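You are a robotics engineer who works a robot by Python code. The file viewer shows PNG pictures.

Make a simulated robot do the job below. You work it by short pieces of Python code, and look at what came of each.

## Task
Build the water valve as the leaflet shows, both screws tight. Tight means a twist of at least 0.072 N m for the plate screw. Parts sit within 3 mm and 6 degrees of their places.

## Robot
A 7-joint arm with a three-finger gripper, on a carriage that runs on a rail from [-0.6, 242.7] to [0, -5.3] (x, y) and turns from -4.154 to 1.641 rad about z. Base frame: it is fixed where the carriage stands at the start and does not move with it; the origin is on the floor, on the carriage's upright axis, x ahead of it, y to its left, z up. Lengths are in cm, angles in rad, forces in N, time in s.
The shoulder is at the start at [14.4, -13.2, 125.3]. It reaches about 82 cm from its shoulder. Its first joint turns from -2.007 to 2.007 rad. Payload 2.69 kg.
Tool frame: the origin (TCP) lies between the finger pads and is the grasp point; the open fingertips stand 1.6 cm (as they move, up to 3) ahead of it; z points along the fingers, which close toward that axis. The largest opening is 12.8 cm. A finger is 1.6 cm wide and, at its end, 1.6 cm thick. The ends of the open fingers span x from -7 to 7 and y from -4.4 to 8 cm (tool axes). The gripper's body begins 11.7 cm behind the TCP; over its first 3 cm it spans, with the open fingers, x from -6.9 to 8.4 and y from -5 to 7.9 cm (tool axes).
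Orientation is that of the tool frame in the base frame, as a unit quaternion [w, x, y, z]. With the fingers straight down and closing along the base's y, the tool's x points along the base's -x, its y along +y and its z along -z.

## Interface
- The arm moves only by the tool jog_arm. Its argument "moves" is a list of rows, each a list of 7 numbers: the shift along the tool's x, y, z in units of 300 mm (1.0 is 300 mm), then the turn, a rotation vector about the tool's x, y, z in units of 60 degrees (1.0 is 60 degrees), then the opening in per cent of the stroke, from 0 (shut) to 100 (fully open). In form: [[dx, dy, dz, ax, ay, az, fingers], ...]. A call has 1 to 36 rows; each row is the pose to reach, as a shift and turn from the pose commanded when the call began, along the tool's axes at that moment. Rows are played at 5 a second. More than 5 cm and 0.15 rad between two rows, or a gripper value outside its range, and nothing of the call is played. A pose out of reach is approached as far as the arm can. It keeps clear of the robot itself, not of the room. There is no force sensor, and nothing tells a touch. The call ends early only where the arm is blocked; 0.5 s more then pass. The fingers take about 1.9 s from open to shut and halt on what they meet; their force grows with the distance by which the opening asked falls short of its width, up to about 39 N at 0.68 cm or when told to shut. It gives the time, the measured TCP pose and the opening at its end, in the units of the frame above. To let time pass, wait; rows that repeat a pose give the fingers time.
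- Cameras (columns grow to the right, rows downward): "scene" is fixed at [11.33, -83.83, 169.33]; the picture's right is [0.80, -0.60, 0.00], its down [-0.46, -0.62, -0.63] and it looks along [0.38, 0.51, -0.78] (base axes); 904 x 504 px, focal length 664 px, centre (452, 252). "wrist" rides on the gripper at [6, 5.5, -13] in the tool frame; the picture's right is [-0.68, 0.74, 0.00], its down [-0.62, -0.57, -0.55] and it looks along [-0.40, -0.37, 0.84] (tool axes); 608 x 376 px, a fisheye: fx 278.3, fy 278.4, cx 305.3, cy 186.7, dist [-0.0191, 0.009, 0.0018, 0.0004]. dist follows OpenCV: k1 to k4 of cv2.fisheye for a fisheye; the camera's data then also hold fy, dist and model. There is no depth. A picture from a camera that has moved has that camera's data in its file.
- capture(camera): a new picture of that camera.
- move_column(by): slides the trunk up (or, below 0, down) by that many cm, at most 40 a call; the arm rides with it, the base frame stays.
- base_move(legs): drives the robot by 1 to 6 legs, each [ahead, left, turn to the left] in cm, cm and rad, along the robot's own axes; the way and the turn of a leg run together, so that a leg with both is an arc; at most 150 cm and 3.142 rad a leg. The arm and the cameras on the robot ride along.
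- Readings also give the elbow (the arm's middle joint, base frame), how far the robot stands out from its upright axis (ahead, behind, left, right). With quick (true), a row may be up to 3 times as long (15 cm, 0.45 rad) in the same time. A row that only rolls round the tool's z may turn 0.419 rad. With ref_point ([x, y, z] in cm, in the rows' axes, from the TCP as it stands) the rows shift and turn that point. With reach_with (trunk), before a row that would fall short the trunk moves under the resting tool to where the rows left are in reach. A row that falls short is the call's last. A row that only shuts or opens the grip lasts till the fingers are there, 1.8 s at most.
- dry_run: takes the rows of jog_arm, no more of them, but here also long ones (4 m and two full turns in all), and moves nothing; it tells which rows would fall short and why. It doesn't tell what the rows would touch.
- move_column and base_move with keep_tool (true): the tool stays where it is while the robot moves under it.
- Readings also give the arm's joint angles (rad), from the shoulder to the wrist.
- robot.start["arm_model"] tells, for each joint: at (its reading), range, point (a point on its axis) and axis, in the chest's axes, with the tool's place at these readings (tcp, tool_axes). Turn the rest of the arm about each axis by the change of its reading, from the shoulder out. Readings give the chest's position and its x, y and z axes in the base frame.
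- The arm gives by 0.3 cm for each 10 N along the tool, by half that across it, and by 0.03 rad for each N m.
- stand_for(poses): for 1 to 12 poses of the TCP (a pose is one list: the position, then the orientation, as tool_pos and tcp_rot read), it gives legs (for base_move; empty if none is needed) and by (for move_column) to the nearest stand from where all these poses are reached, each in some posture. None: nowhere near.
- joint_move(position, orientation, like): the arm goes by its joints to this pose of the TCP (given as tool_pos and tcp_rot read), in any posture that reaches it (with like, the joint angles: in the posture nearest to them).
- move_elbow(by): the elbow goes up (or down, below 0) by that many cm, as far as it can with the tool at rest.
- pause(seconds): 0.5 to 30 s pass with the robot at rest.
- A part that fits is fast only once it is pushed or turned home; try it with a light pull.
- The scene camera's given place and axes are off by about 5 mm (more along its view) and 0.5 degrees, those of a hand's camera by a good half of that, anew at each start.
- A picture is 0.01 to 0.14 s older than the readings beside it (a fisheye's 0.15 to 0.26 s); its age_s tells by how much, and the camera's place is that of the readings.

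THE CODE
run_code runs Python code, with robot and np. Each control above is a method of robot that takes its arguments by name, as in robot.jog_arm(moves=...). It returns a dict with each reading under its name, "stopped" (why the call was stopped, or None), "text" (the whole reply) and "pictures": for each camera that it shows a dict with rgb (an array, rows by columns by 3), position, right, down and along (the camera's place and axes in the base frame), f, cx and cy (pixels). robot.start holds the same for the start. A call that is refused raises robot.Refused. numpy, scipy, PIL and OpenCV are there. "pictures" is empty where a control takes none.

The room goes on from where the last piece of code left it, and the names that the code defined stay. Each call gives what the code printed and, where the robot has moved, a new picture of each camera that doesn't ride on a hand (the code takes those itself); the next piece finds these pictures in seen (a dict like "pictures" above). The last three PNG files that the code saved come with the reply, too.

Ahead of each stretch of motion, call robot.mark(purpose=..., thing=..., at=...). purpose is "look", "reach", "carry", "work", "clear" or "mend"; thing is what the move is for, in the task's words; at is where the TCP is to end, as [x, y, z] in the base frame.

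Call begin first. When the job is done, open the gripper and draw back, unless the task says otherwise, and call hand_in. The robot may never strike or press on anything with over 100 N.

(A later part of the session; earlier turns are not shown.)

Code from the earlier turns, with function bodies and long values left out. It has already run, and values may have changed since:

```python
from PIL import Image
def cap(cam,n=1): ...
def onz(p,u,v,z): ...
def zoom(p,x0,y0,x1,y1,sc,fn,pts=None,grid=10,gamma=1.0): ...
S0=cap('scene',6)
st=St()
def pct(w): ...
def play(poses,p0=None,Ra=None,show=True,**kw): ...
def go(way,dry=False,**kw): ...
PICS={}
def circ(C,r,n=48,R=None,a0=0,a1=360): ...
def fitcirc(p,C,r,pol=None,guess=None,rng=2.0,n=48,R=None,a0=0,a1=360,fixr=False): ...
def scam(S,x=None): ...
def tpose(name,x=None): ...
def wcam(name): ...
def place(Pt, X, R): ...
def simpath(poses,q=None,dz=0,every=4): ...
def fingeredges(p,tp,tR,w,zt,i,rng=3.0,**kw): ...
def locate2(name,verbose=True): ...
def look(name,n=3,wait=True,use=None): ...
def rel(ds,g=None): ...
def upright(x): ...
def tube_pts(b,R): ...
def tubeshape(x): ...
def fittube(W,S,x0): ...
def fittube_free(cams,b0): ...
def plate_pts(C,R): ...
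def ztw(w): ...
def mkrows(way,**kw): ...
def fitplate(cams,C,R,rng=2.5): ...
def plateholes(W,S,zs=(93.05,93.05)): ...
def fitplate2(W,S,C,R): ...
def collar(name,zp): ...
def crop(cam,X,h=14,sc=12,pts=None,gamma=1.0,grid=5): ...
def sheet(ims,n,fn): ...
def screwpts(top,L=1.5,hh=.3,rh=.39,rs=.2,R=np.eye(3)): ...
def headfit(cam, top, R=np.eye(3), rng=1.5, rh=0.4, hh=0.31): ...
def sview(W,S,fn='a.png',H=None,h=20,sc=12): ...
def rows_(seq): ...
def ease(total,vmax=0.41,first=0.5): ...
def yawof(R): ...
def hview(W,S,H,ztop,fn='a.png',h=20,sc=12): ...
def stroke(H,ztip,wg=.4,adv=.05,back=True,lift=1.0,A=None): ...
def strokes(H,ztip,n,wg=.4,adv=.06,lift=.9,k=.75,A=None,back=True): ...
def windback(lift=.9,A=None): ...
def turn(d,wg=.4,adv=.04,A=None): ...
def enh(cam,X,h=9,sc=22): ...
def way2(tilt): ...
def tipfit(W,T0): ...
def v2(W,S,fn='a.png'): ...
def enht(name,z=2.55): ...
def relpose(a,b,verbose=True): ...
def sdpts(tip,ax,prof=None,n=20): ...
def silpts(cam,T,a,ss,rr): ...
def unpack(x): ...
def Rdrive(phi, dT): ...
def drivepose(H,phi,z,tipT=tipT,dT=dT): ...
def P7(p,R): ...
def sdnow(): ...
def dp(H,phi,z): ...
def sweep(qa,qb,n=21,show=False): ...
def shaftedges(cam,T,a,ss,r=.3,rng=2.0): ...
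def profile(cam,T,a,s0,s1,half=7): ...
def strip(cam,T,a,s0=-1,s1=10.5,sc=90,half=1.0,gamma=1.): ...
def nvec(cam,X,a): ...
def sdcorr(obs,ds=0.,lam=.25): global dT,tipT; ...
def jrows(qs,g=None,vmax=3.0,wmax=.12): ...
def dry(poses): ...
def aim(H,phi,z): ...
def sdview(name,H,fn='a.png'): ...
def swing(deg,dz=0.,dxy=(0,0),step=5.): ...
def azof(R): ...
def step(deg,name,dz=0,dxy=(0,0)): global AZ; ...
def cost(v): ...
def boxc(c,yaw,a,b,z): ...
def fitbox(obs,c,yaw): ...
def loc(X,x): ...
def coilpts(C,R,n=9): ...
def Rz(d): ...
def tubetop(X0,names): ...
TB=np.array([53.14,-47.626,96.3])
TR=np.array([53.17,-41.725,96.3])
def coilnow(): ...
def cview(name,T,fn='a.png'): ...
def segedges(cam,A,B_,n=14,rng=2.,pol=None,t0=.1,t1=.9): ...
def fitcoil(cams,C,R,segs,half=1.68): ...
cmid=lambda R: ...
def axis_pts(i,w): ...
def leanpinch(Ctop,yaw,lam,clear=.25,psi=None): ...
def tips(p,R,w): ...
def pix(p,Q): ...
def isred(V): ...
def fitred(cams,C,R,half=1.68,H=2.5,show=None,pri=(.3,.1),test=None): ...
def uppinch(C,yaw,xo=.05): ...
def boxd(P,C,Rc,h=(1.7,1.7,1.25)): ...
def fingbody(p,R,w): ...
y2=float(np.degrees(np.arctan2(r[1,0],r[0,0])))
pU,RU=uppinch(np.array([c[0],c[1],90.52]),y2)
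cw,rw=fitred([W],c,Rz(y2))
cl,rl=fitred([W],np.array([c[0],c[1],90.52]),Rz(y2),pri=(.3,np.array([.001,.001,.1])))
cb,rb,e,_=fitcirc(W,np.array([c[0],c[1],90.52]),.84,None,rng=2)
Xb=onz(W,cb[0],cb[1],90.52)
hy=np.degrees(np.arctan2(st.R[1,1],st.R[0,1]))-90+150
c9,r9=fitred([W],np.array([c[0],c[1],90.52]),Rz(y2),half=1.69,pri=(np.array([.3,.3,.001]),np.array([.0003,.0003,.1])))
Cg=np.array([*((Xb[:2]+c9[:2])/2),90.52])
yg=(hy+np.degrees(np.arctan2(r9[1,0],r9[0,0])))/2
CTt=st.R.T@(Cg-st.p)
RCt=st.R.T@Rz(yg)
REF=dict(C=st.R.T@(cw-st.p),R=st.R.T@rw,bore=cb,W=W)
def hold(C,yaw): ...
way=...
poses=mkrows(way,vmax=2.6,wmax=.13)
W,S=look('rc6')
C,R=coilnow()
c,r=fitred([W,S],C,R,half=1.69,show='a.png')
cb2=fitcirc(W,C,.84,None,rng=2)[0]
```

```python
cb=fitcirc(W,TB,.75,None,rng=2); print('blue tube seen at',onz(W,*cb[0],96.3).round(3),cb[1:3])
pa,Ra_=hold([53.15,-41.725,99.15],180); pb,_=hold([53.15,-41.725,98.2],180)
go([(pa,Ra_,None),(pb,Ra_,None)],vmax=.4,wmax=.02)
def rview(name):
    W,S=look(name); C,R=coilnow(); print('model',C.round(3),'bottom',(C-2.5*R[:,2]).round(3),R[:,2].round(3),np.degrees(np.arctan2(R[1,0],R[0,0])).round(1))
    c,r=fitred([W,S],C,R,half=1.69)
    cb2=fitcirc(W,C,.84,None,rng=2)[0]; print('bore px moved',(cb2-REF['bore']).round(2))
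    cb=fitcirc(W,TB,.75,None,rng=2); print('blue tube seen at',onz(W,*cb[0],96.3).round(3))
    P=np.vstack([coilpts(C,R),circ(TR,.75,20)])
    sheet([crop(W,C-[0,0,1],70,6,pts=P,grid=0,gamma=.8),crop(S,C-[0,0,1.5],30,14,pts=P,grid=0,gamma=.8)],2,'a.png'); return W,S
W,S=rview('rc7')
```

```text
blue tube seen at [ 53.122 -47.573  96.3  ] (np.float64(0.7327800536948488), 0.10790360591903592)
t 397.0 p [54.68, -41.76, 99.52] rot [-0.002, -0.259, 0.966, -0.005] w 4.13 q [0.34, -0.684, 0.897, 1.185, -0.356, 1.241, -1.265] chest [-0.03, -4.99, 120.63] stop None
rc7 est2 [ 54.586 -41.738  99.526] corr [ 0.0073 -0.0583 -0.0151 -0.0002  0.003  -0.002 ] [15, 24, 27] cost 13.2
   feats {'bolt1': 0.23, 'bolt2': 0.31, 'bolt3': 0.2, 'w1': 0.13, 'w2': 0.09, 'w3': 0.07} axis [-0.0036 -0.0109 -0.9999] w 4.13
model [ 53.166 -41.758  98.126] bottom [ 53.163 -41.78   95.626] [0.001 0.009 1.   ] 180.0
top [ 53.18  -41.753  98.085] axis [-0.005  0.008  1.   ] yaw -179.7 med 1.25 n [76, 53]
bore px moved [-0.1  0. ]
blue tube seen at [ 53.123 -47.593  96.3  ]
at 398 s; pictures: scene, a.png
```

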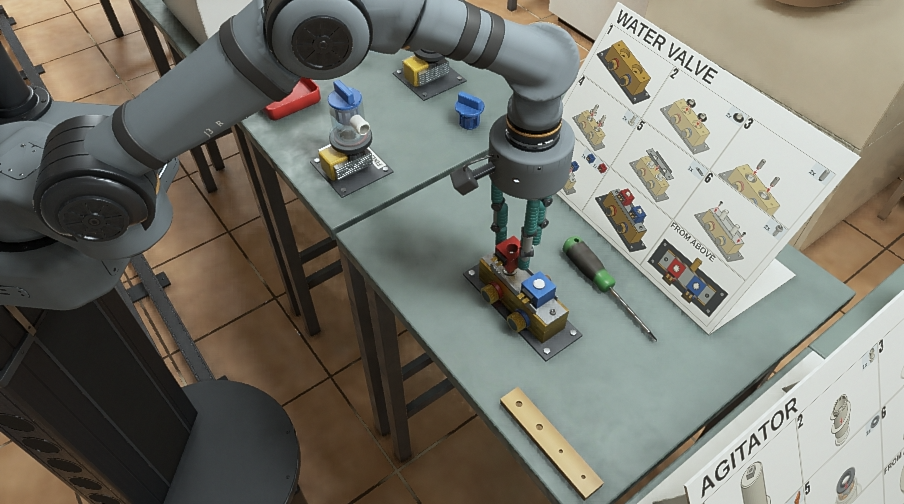

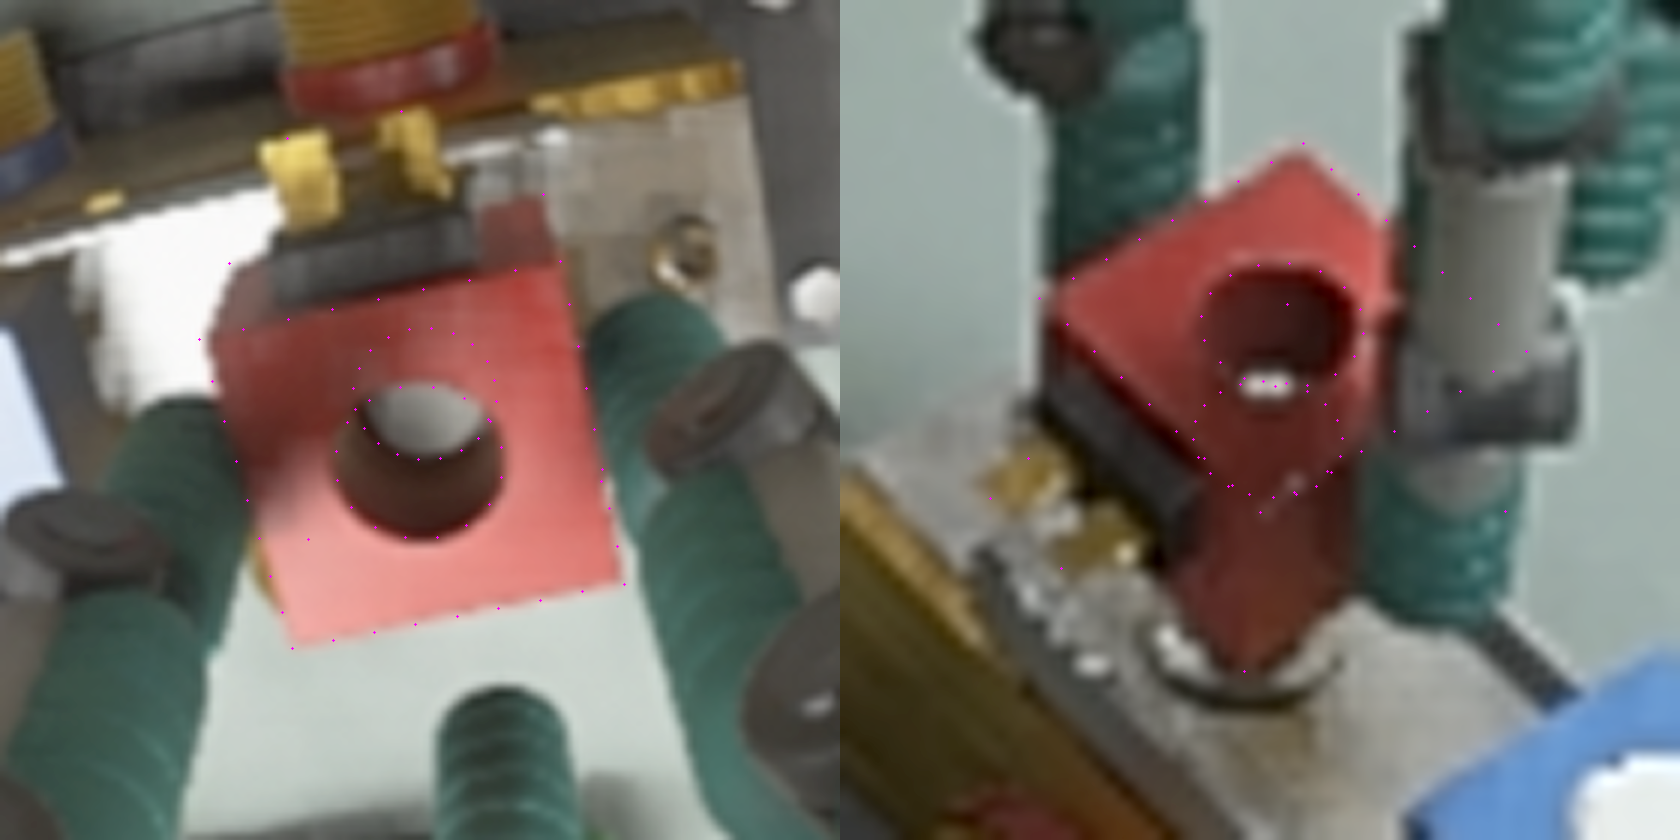

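```python
pa,Ra_=hold([53.09,-41.725,97.3],180); pb,_=hold([53.08,-41.725,96.2],180)
go([(pa,Ra_,None),(pb,Ra_,None)],vmax=.5,wmax=.02)
W,S=rview('rc8')
```

```text
t 399.1 p [54.51, -41.65, 97.54] rot [0.0, -0.26, 0.966, 0.0] w 4.13 q [0.356, -0.696, 0.932, 1.201, -0.323, 1.182, -1.257] chest [0.02, -4.99, 120.63] stop None
rc8 est2 [ 54.51  -41.643  97.516] corr [ 0.0126 -0.0726  0.0233  0.0001  0.001  -0.0021] [14, 17, 26] cost 11.3
   feats {'bolt1': 0.1, 'bolt2': 0.2, 'bolt3': 0.18, 'w1': 0.22, 'w2': 0.18, 'w3': 0.02, 'w4': 0.21} axis [ 0.0006 -0.0012 -1.    ] w 4.13
model [ 53.096 -41.653  96.11 ] bottom [ 53.103 -41.65   93.61 ] [-0.003 -0.001  1.   ] -179.9
top [ 53.127 -41.65   96.048] axis [-0.008 -0.002  1.   ] yaw -179.7 med 1.32 n [88, 47]
bore px moved [0.14 0.01]
blue tube seen at [ 53.101 -47.567  96.3  ]
at 400 s; pictures: scene, a.png
```

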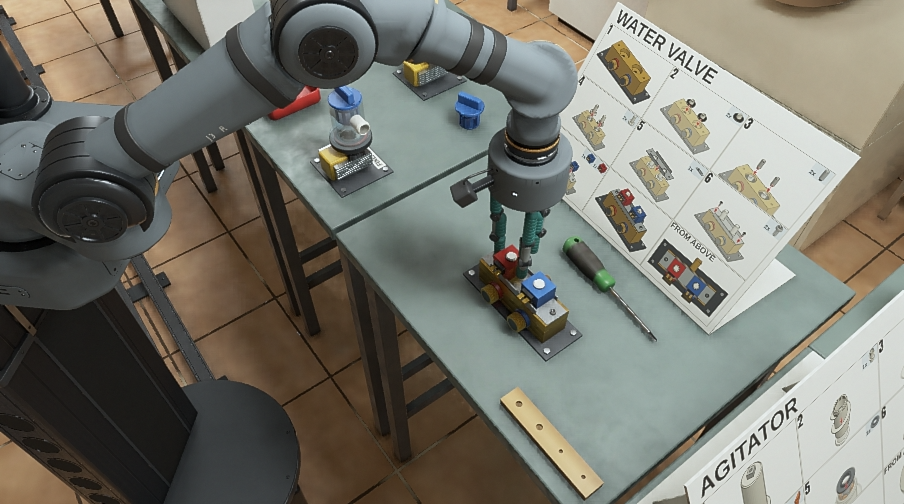

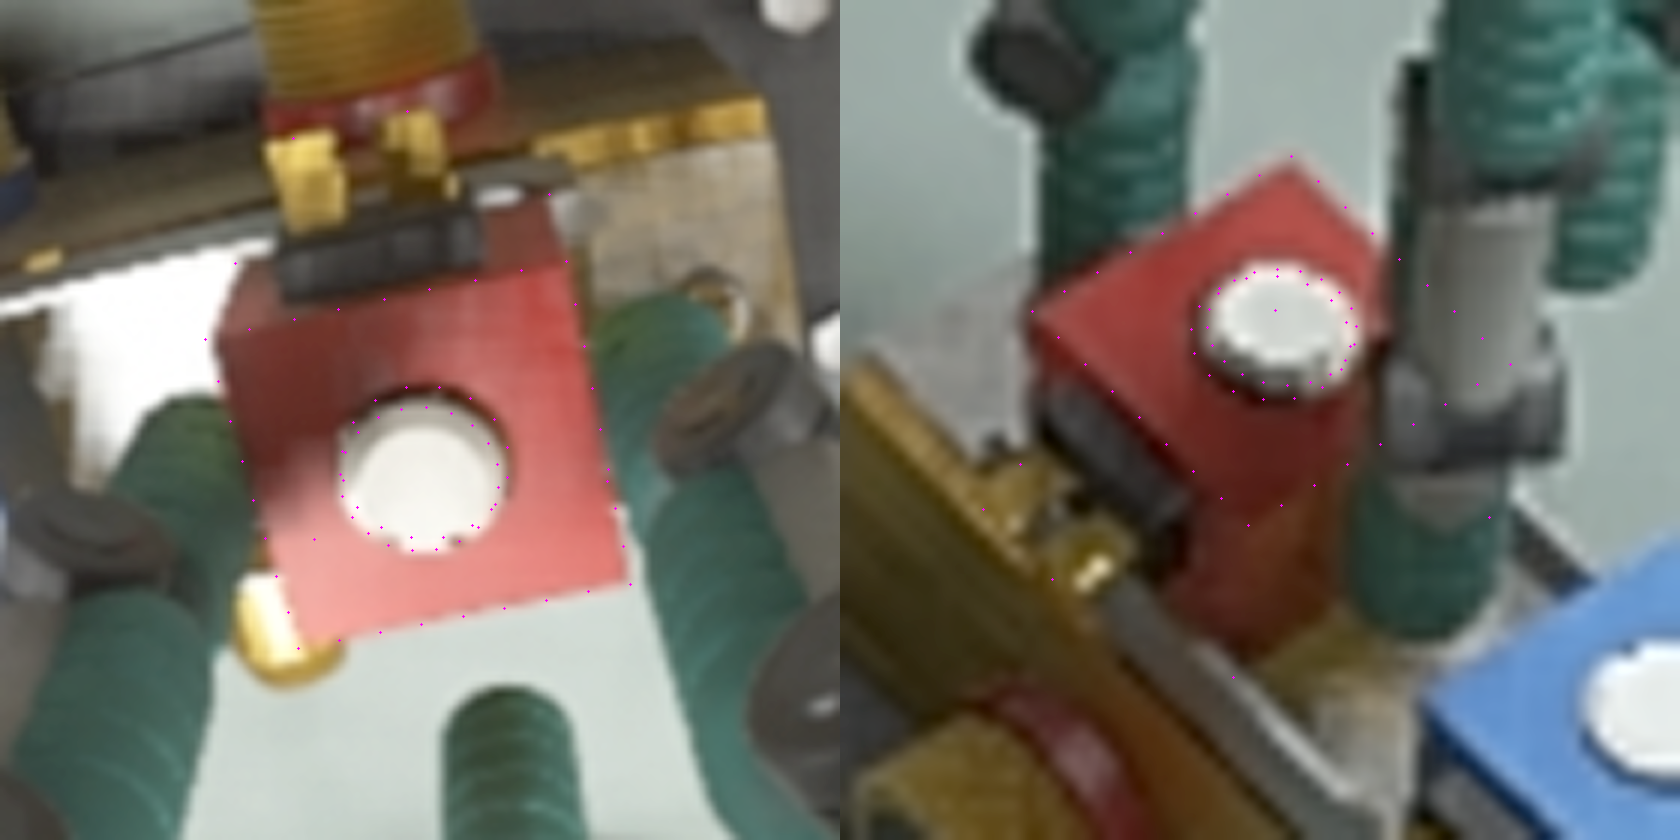

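```python
robot.mark(purpose='work',thing='red coil',at=[54.51,-41.66,97.4])
pc=st.p.copy()
rel([[0,-.02,-.25],[0,-.03,-.55],[0,-.03,-.75],[0,-.03,-.75]])
W,S=rview('rc9')
# the bore's lower rim, from the stored picture with the coil in the air
W6=wcam('rc6'); p6,R6=tpose('rc6'); C6=p6+R6@CTt; A6=R6@RCt
ims=[crop(W6,C6,22,18,pts=np.vstack([circ(C6-A6[:,2]*h,.83,40)]),grid=0,gamma=.8) for h in (2.5,2.1)]
sheet(ims,2,'b.png')
```

```text
t 400.5 p [54.6, -41.56, 97.46] rot [0.0, -0.259, 0.966, -0.002] w 4.13 q [0.349, -0.689, 0.941, 1.192, -0.326, 1.182, -1.253] chest [-0.14, -5.0, 120.64] stop None
rc9 est2 [ 54.504 -41.646  97.407] corr [-0.0429 -0.0768 -0.0055 -0.0003  0.0023 -0.0011] [14, 18, 26] cost 14.2
   feats {'bolt1': 0.26, 'bolt2': 0.18, 'bolt3': 0.24, 'w1': 0.21, 'w2': 0.19, 'w3': 0.04, 'w4': 0.22} axis [-0.0007 -0.004  -1.    ] w 4.13
model [ 53.088 -41.658  96.003] bottom [ 53.092 -41.662  93.503] [-0.001  0.002  1.   ] -180.0
top [ 53.12  -41.652  95.95 ] axis [-0.004  0.005  1.   ] yaw 179.9 med 1.33 n [86, 49]
bore px moved [0.04 0.1 ]
blue tube seen at [ 53.101 -47.583  96.3  ]
at 401 s; pictures: scene, a.png, b.png
```

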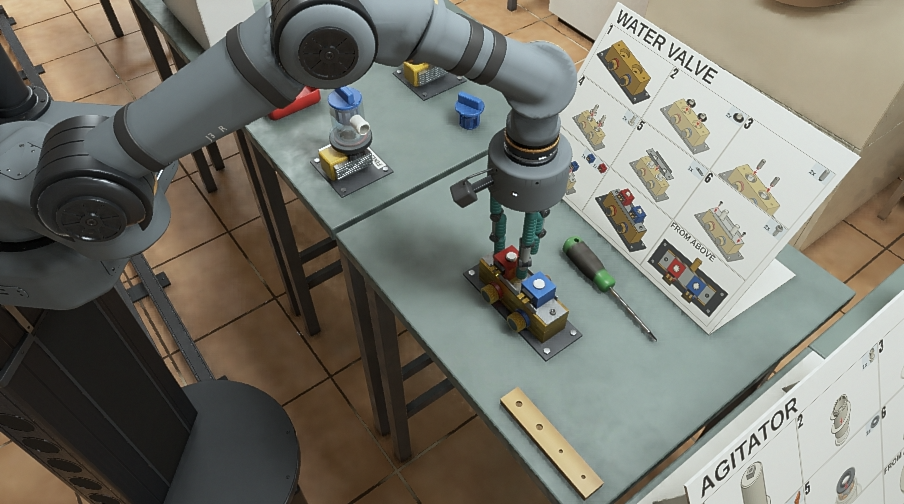

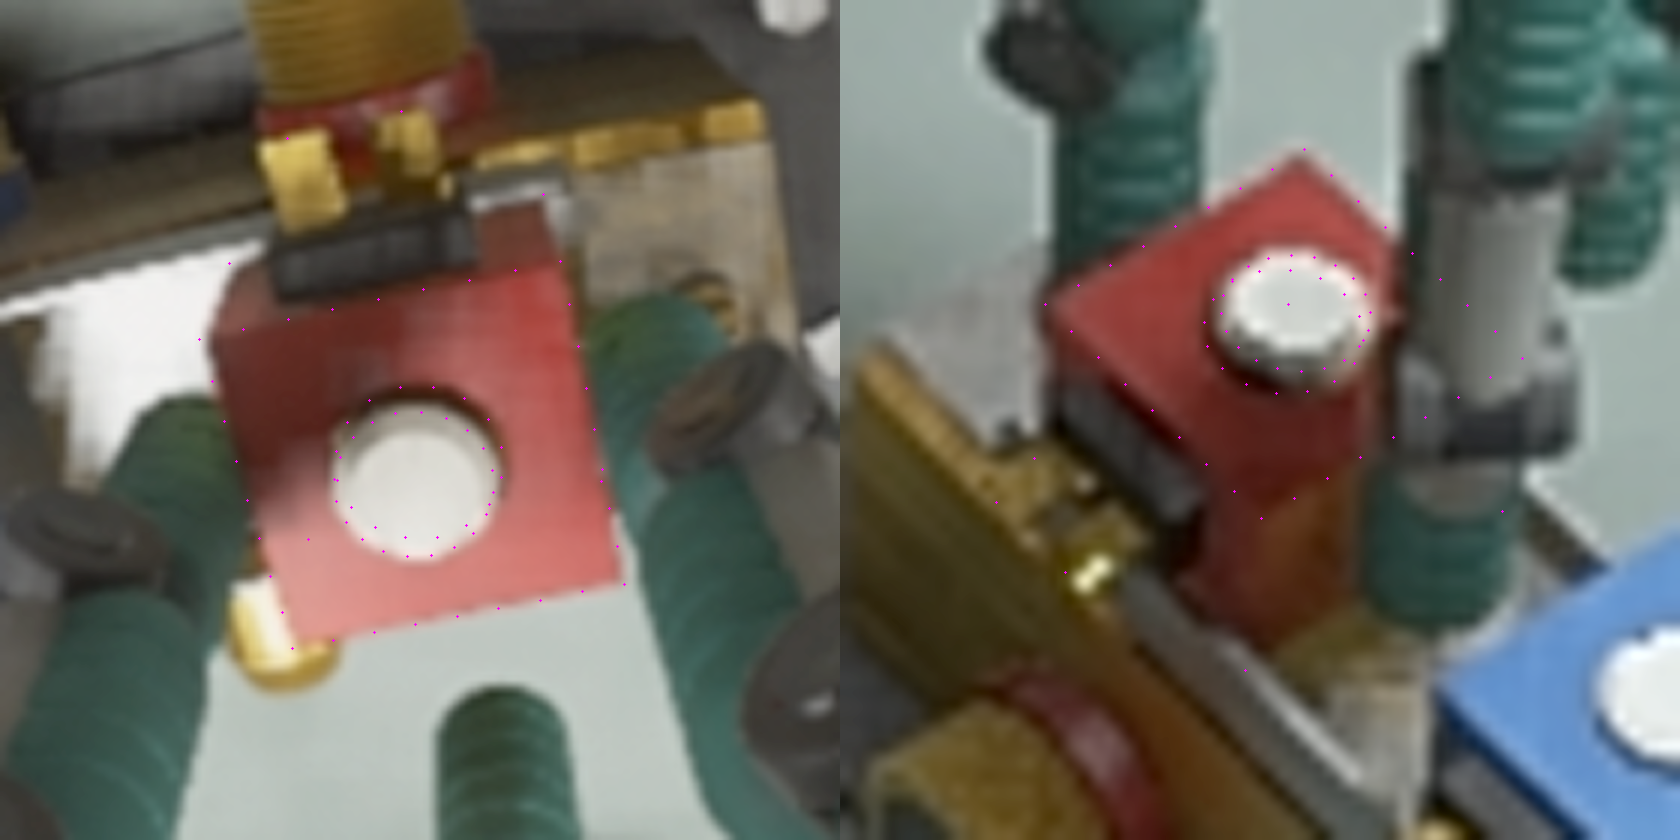

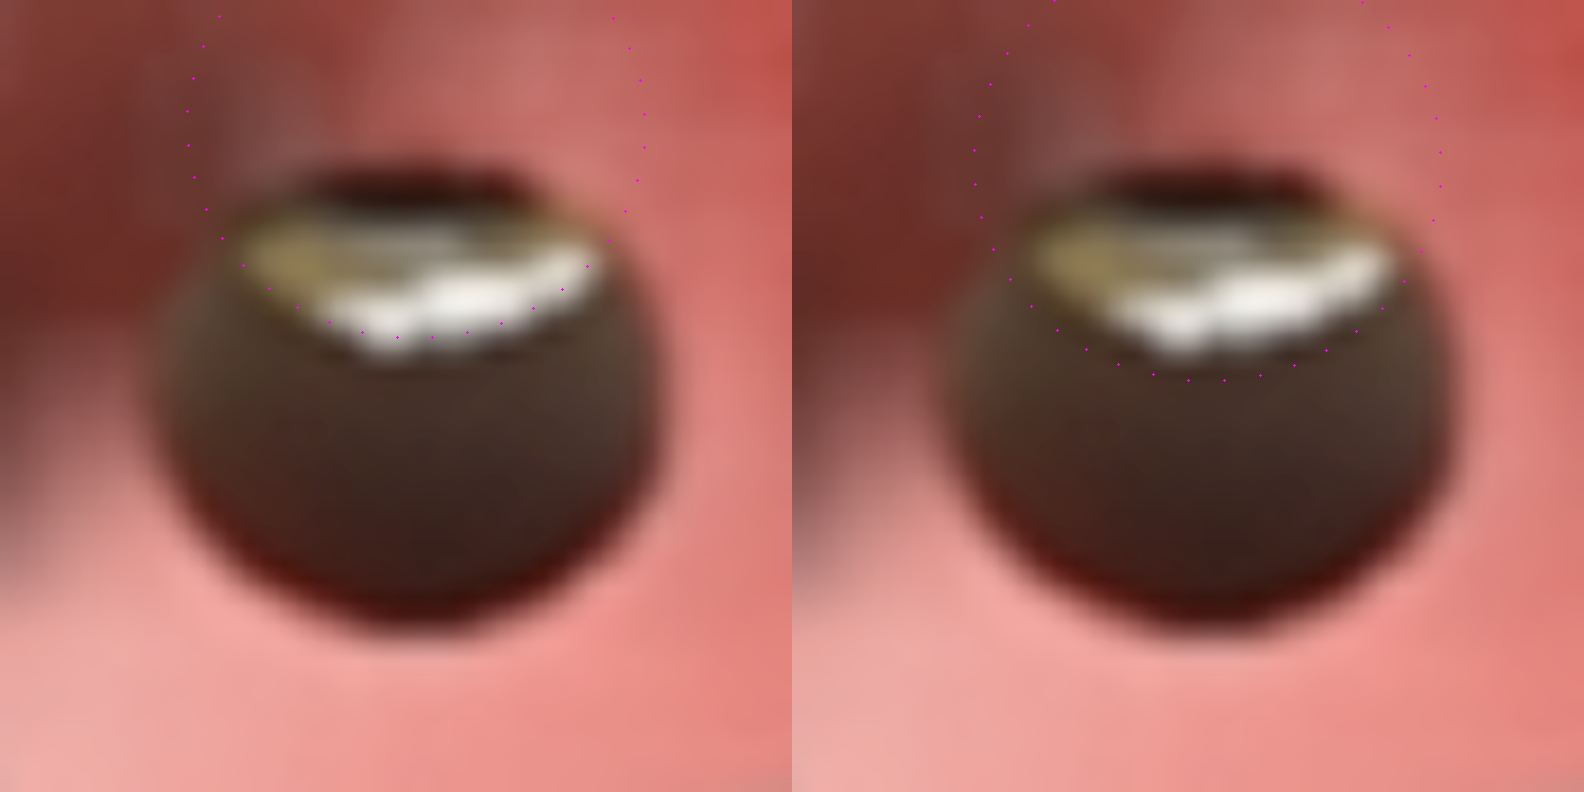

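```python
Sb=scam(PICS['bk0'][1]); Wb=wcam('bk0'); S6=scam(PICS['rc6'][1])
Xc=np.array([53.15,-41.72,93.3])
def rings(zs,r): return np.vstack([circ([Xc[0],Xc[1],z],r,36) for z in zs])
ims=[crop(Sb,Xc,16,24,grid=0,gamma=.8),crop(Sb,Xc,16,24,pts=rings([93.13,93.5],1.0),grid=0,gamma=.8),crop(Wb,Xc,32,12,grid=0,gamma=.8),crop(Wb,Xc,32,12,pts=rings([93.13,93.5],1.0),grid=0,gamma=.8)]
sheet(ims,2,'a.png')
Sn=cap('scene',6)
zoom(Sn,585,170,730,335,8,'b.png',grid=0)
```

```text
at 401 s; pictures: a.png, b.png
```

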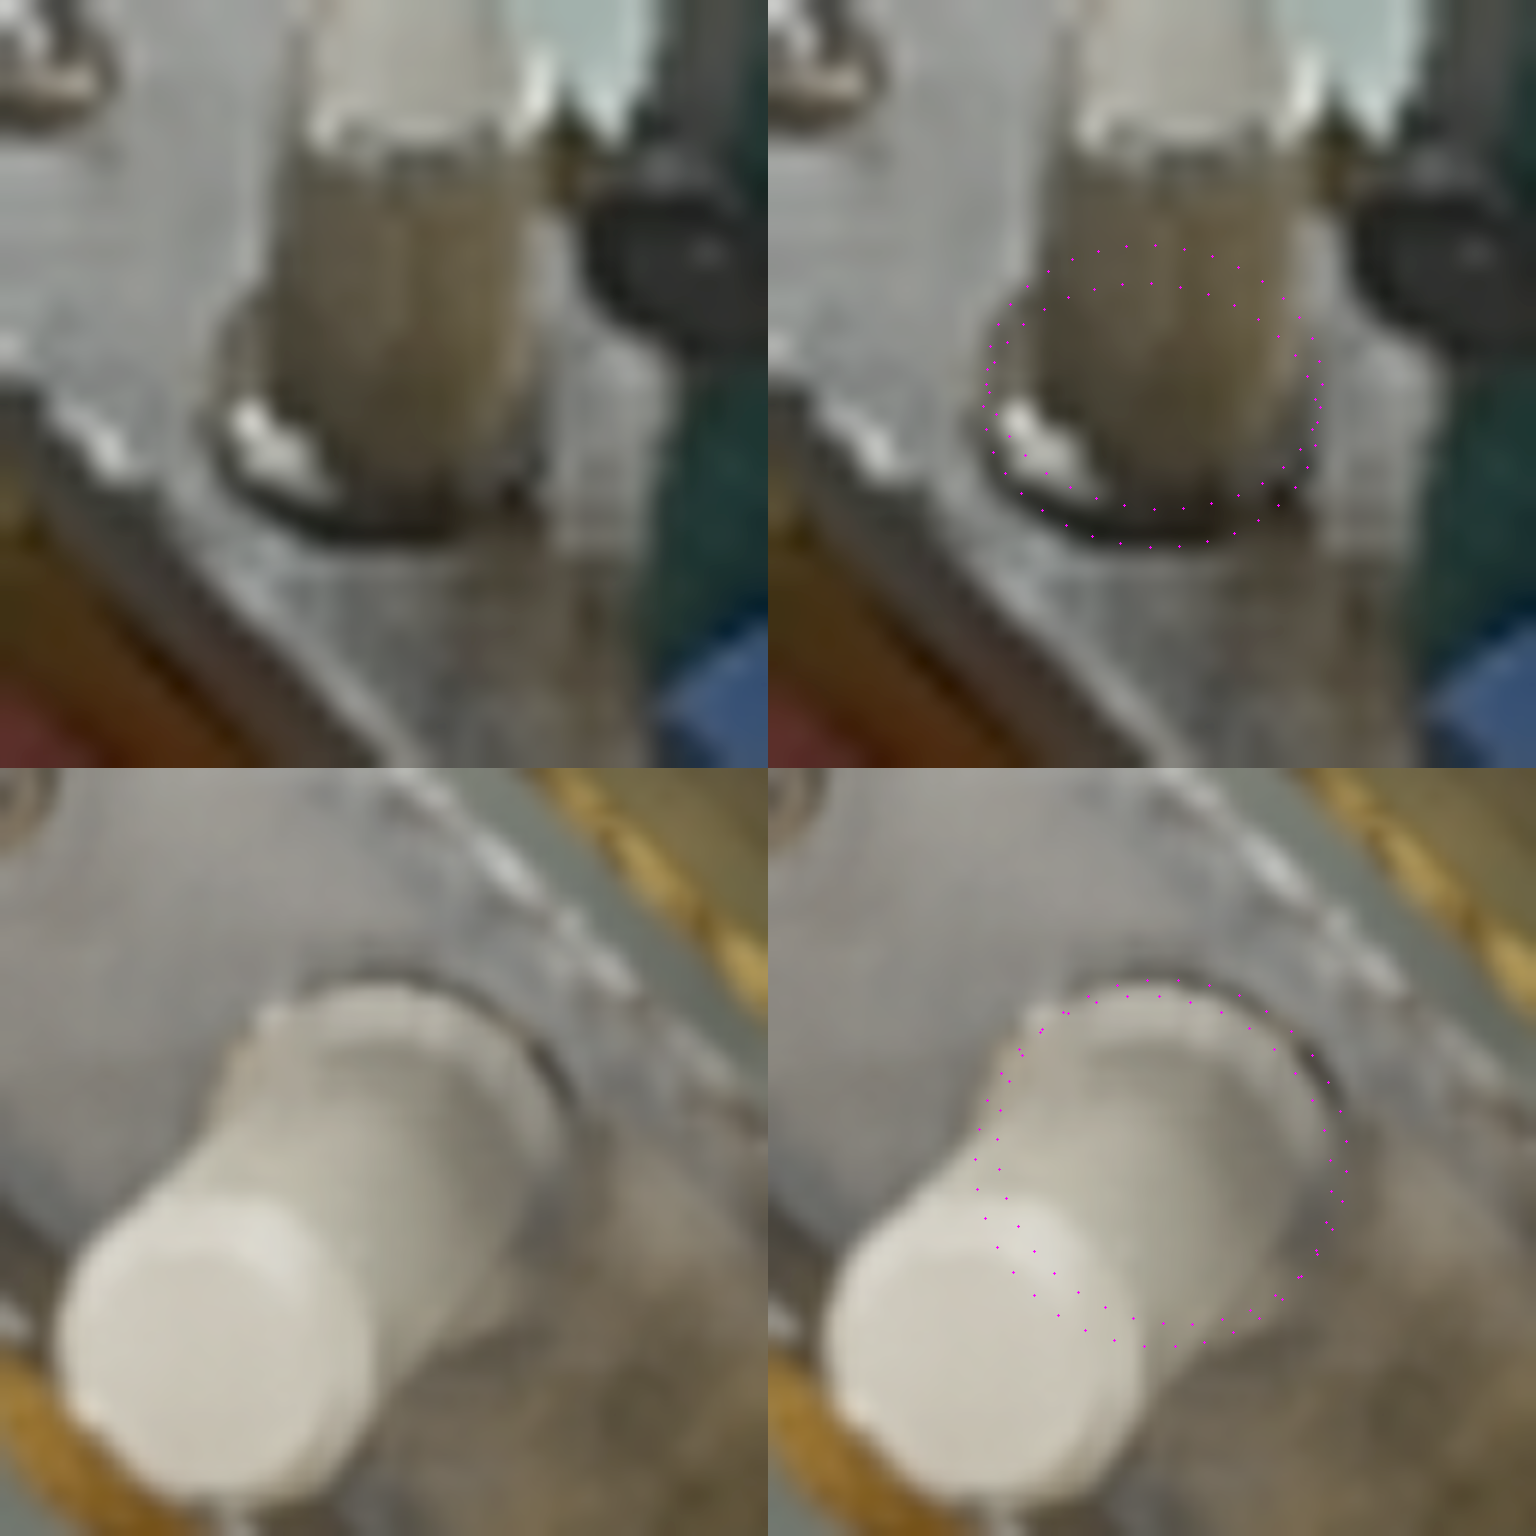

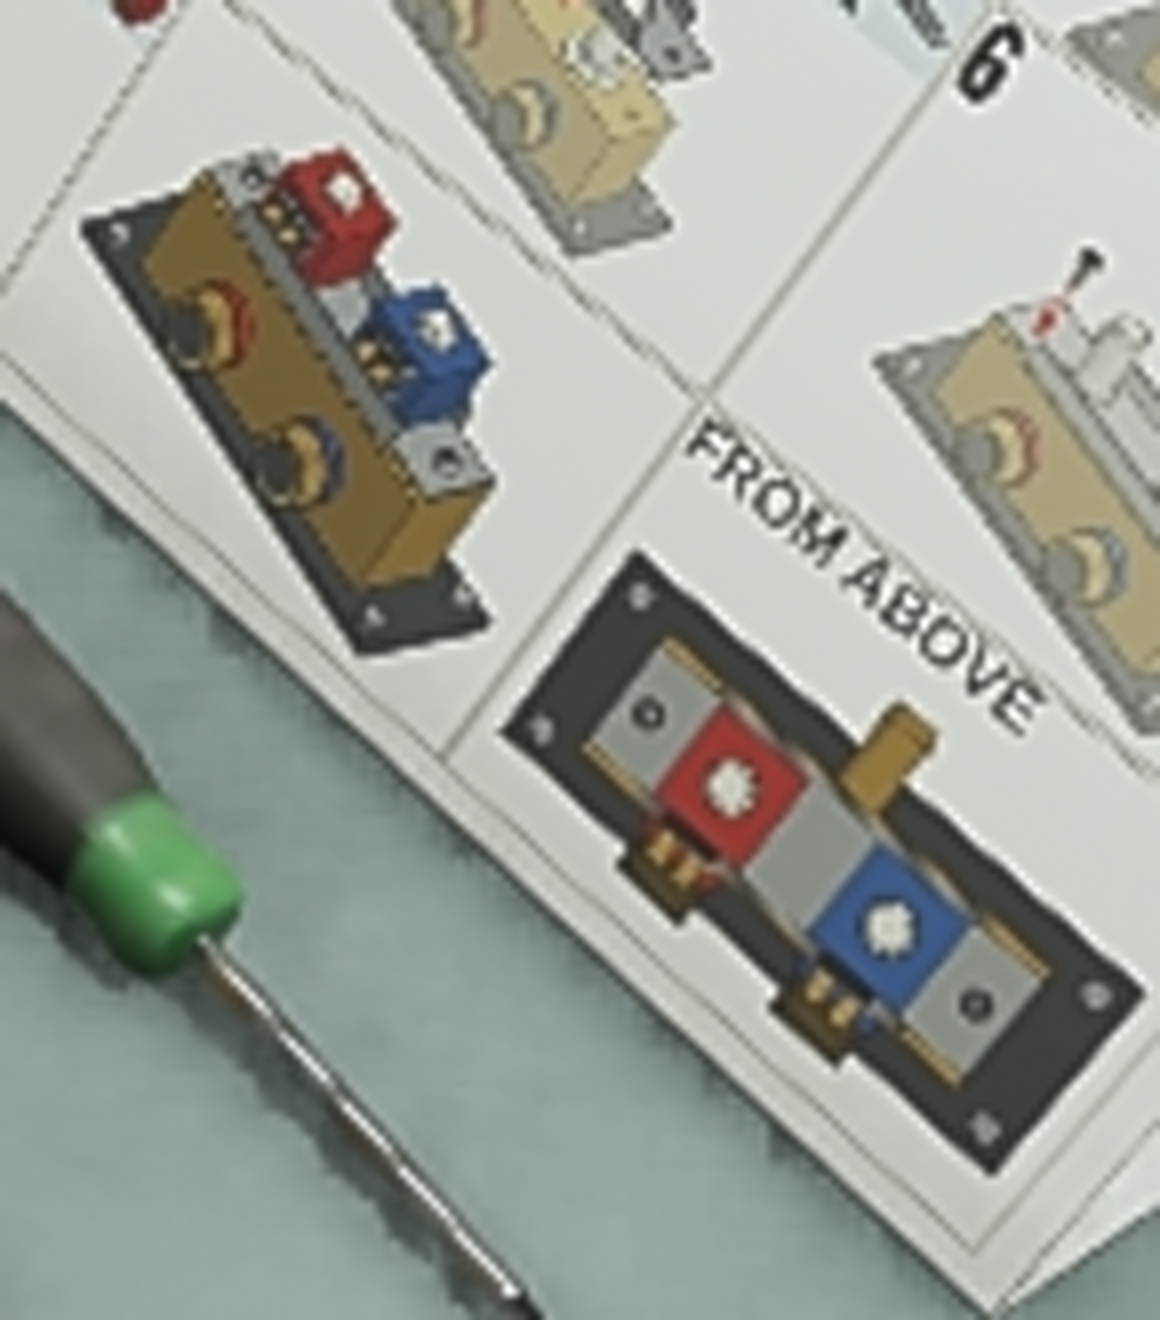

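```python
p0=pc+[0,-.03,-.75]; pr=np.array([54.505,-41.66,97.33]); pe=np.array([53.5,-41.7,110.])
robot.mark(purpose='clear',thing='red coil',at=[float(x) for x in pe])
g=pct(4.9); R=st.R.copy()
poses=[(pr,R,st.g),(pr,R,g),(pr,R,g),(pr+[0,0,.4],R,g),(pr+[0,0,1.4],R,g),(pr+[0,0,2.9],R,g),(pr+[-.05,0,4.6],R,g)]
for t,gg in zip([.22,.44,.64,.8,.92,.98,1],[50,61,72,83,94,100,100]):
    a=pr+[-.05,0,4.6]; poses.append((a+(pe-a)*t,R,gg))
play(poses,p0=p0)
W,S=look('fin',n=5)
cr,rr_=fitred([W,S],np.array([53.1,-41.66,96.0]),Rz(180),half=1.69)
isblue=lambda V:(V[:,2]>1.15*V[:,0])&(V[:,2]>1.05*V[:,1])
cb_,rb_=fitred([W,S],np.array([53.13,-47.6,96.0]),Rz(180),half=1.69,test=isblue)
X=np.array([53.1,-44.7,93])
sheet([crop(W,X,90,5,grid=0,gamma=.85),crop(S,X-[0,0,1],75,6,grid=0,gamma=.8)],2,'a.png')
Image.fromarray(S['rgb']).resize((1808,1008),Image.BICUBIC).save('s.png')
Image.fromarray(np.array(S0['rgb'])).save('s0.png')
```

```text
t 404.4 p [53.48, -41.67, 110.17] rot [-0.001, -0.261, 0.965, 0.0] w 12.8 q [0.253, -0.555, 0.716, 1.087, -0.476, 1.599, -1.452] chest [0.07, -5.02, 120.7] stop None
fin est2 [ 53.391 -41.821 110.162] corr [-0.0331 -0.1482 -0.0122  0.0014 -0.0005 -0.0003] [51, 51, 44] cost 14.0
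   feats {'bolt1': 0.13, 'bolt2': 0.23, 'bolt3': 0.23, 'w1': 0.14, 'w2': 0.13, 'w3': 0.21, 'w4': 0.1} axis [-0.0009  0.0008 -1.    ] w 12.8
top [ 53.088 -41.69   95.972] axis [ 0.006 -0.019  1.   ] yaw -179.0 med 0.74 n [63, 115]
top [ 53.122 -47.611  96.039] axis [0.    0.005 1.   ] yaw -179.7 med 0.72 n [40, 119]
at 405 s; pictures: scene, a.png, s.png, s0.png
```

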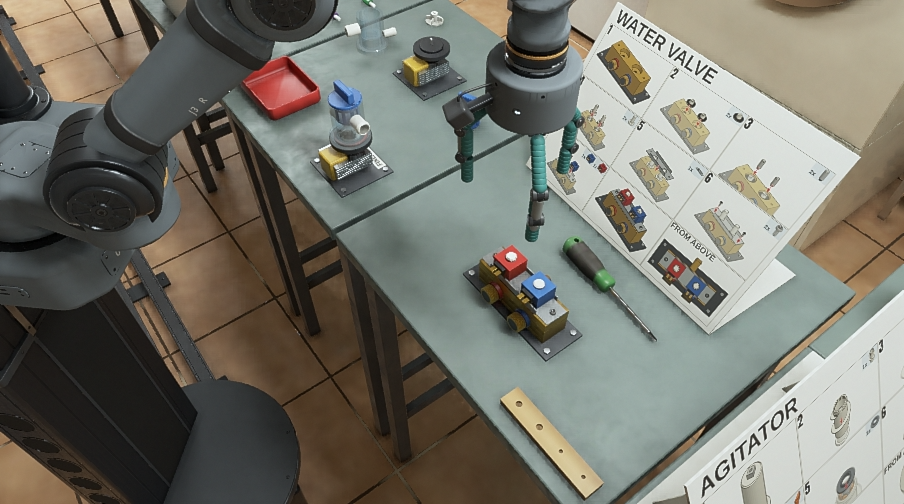

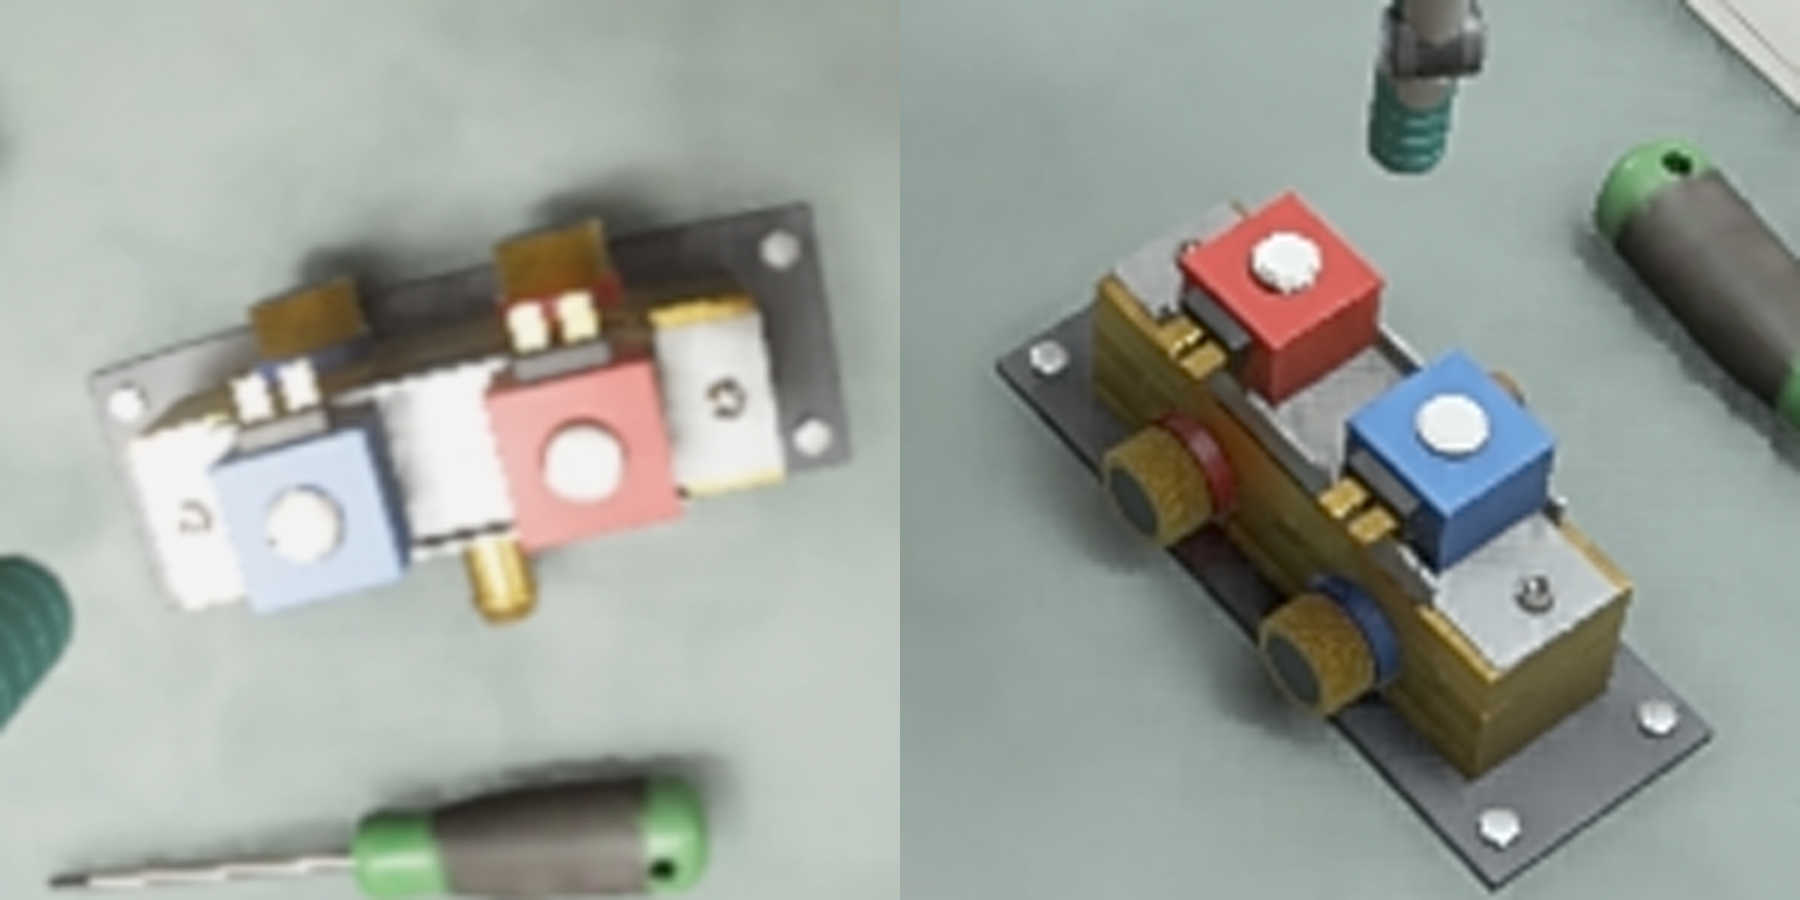

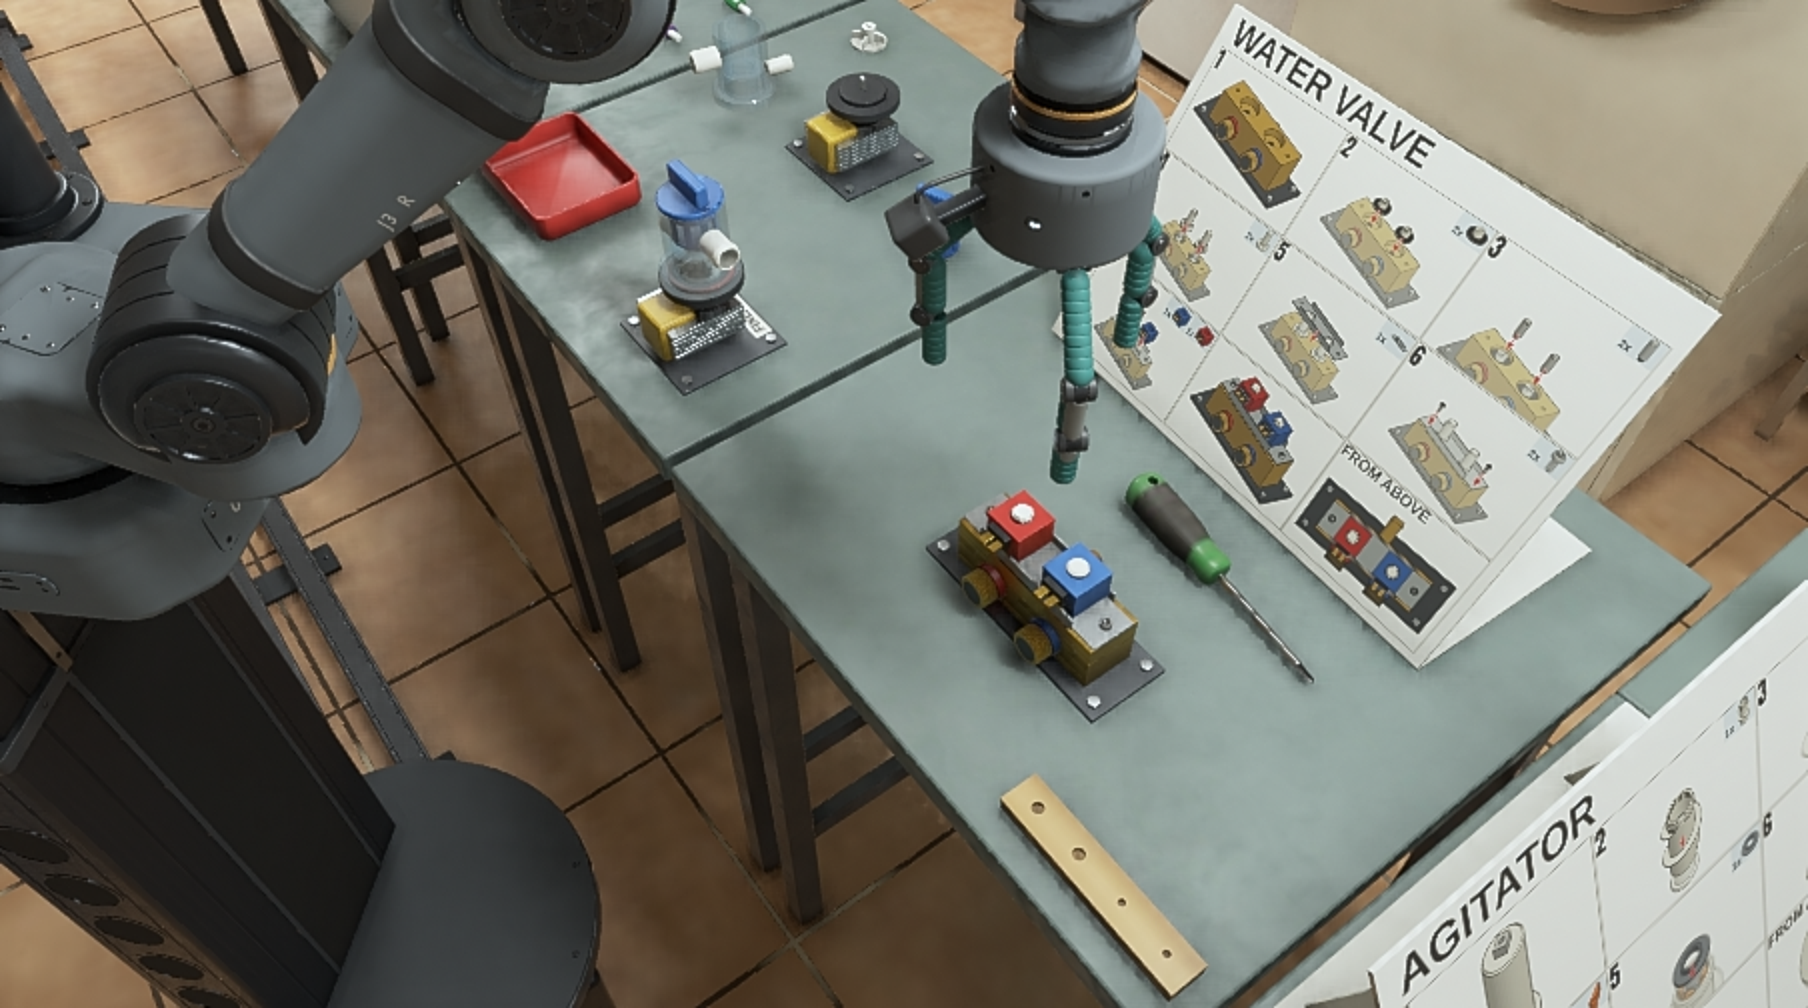

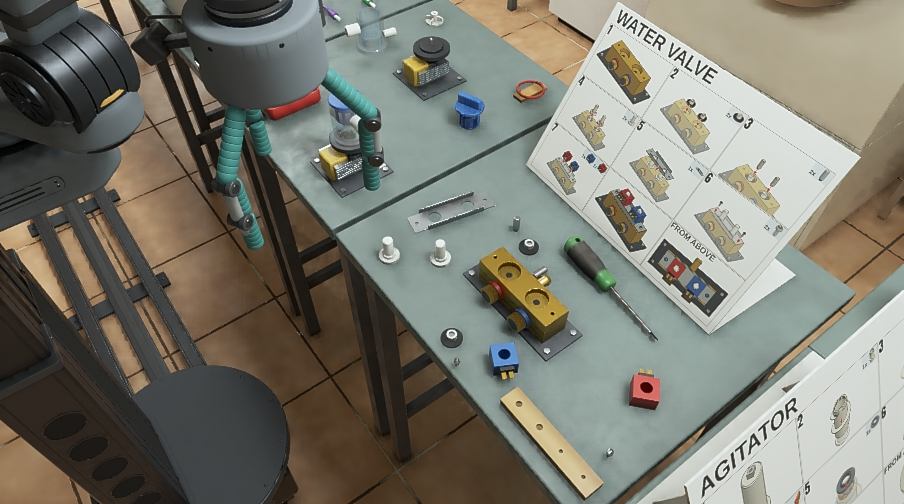

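```python
ims=[]
for nm,H in (('red',[53.114,-38.503]),('blue',[53.127,-50.894])):
    H=np.array([*H,93.3]); P=np.vstack([circ([H[0],H[1],z],.36,18) for z in (93.13,93.4)])
    cams=[(scam(PICS['rc3'][1]) if False else scam(PICS['bk1'][1]) if nm=='red' else S,8,24),(wcam('bk0') if nm=='red' else wcam('rc0'),16,12)]
    for cam,h,sc in cams: ims+= [crop(cam,H,h,sc,grid=0,gamma=.8),crop(cam,H,h,sc,pts=P,grid=0,gamma=.8)]
sheet(ims,4,'a.png')
A=np.array(S0['rgb']).astype(float); Bn=S['rgb'].astype(float)
ims=[zoom(x.astype(np.uint8),550,225,670,350,6,None,grid=0) for x in (A,Bn)]
sheet(ims,2,'b.png')
```

```text
at 405 s; pictures: a.png, b.png
```

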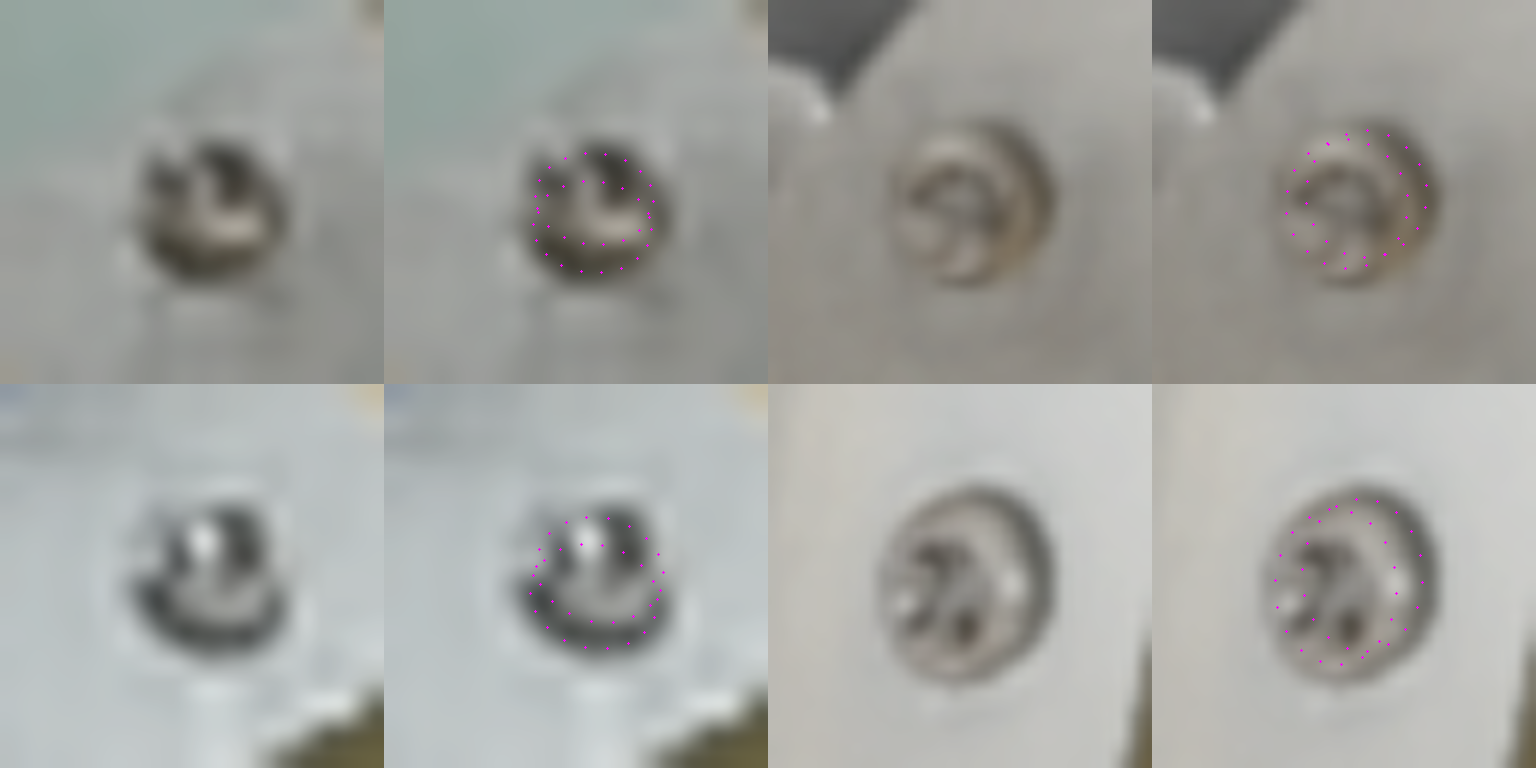

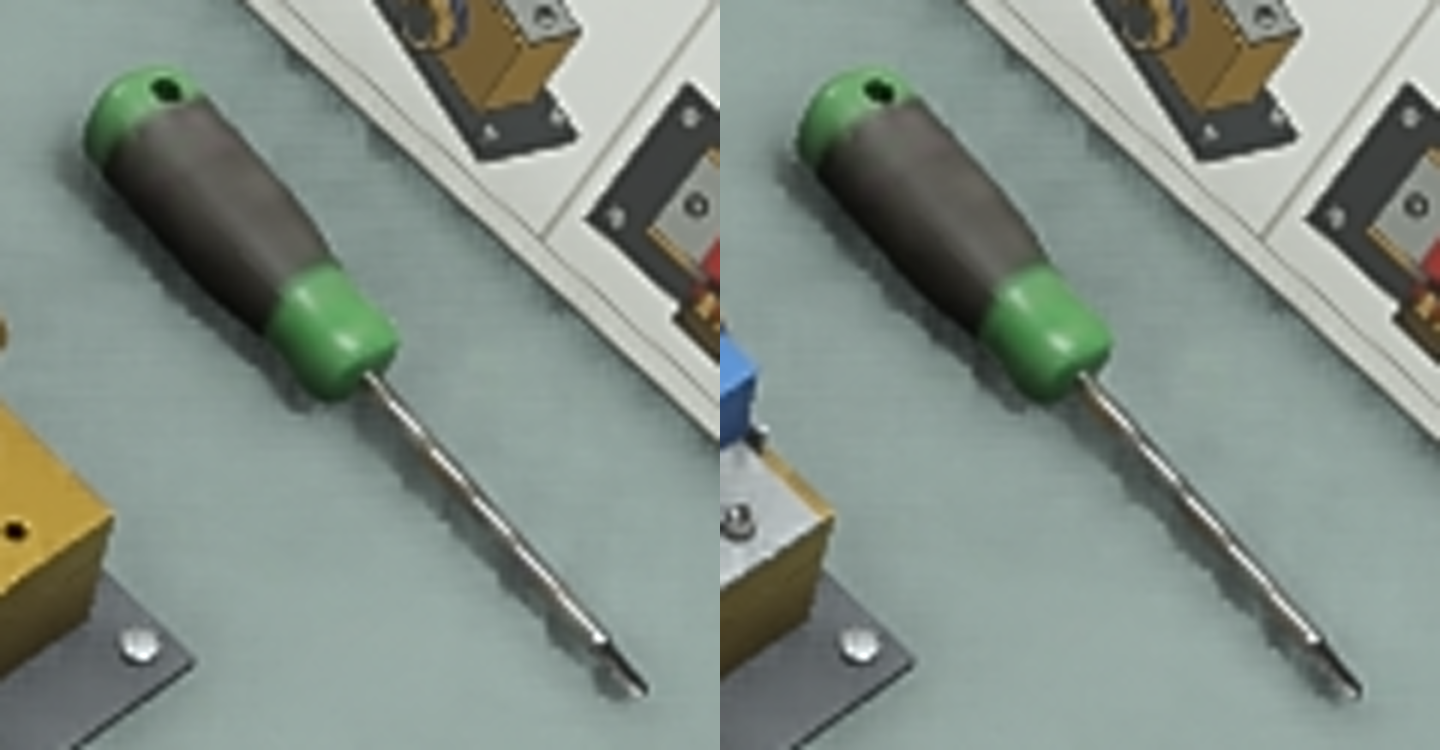

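Request:
hand_in()

```text
Handed in.
```

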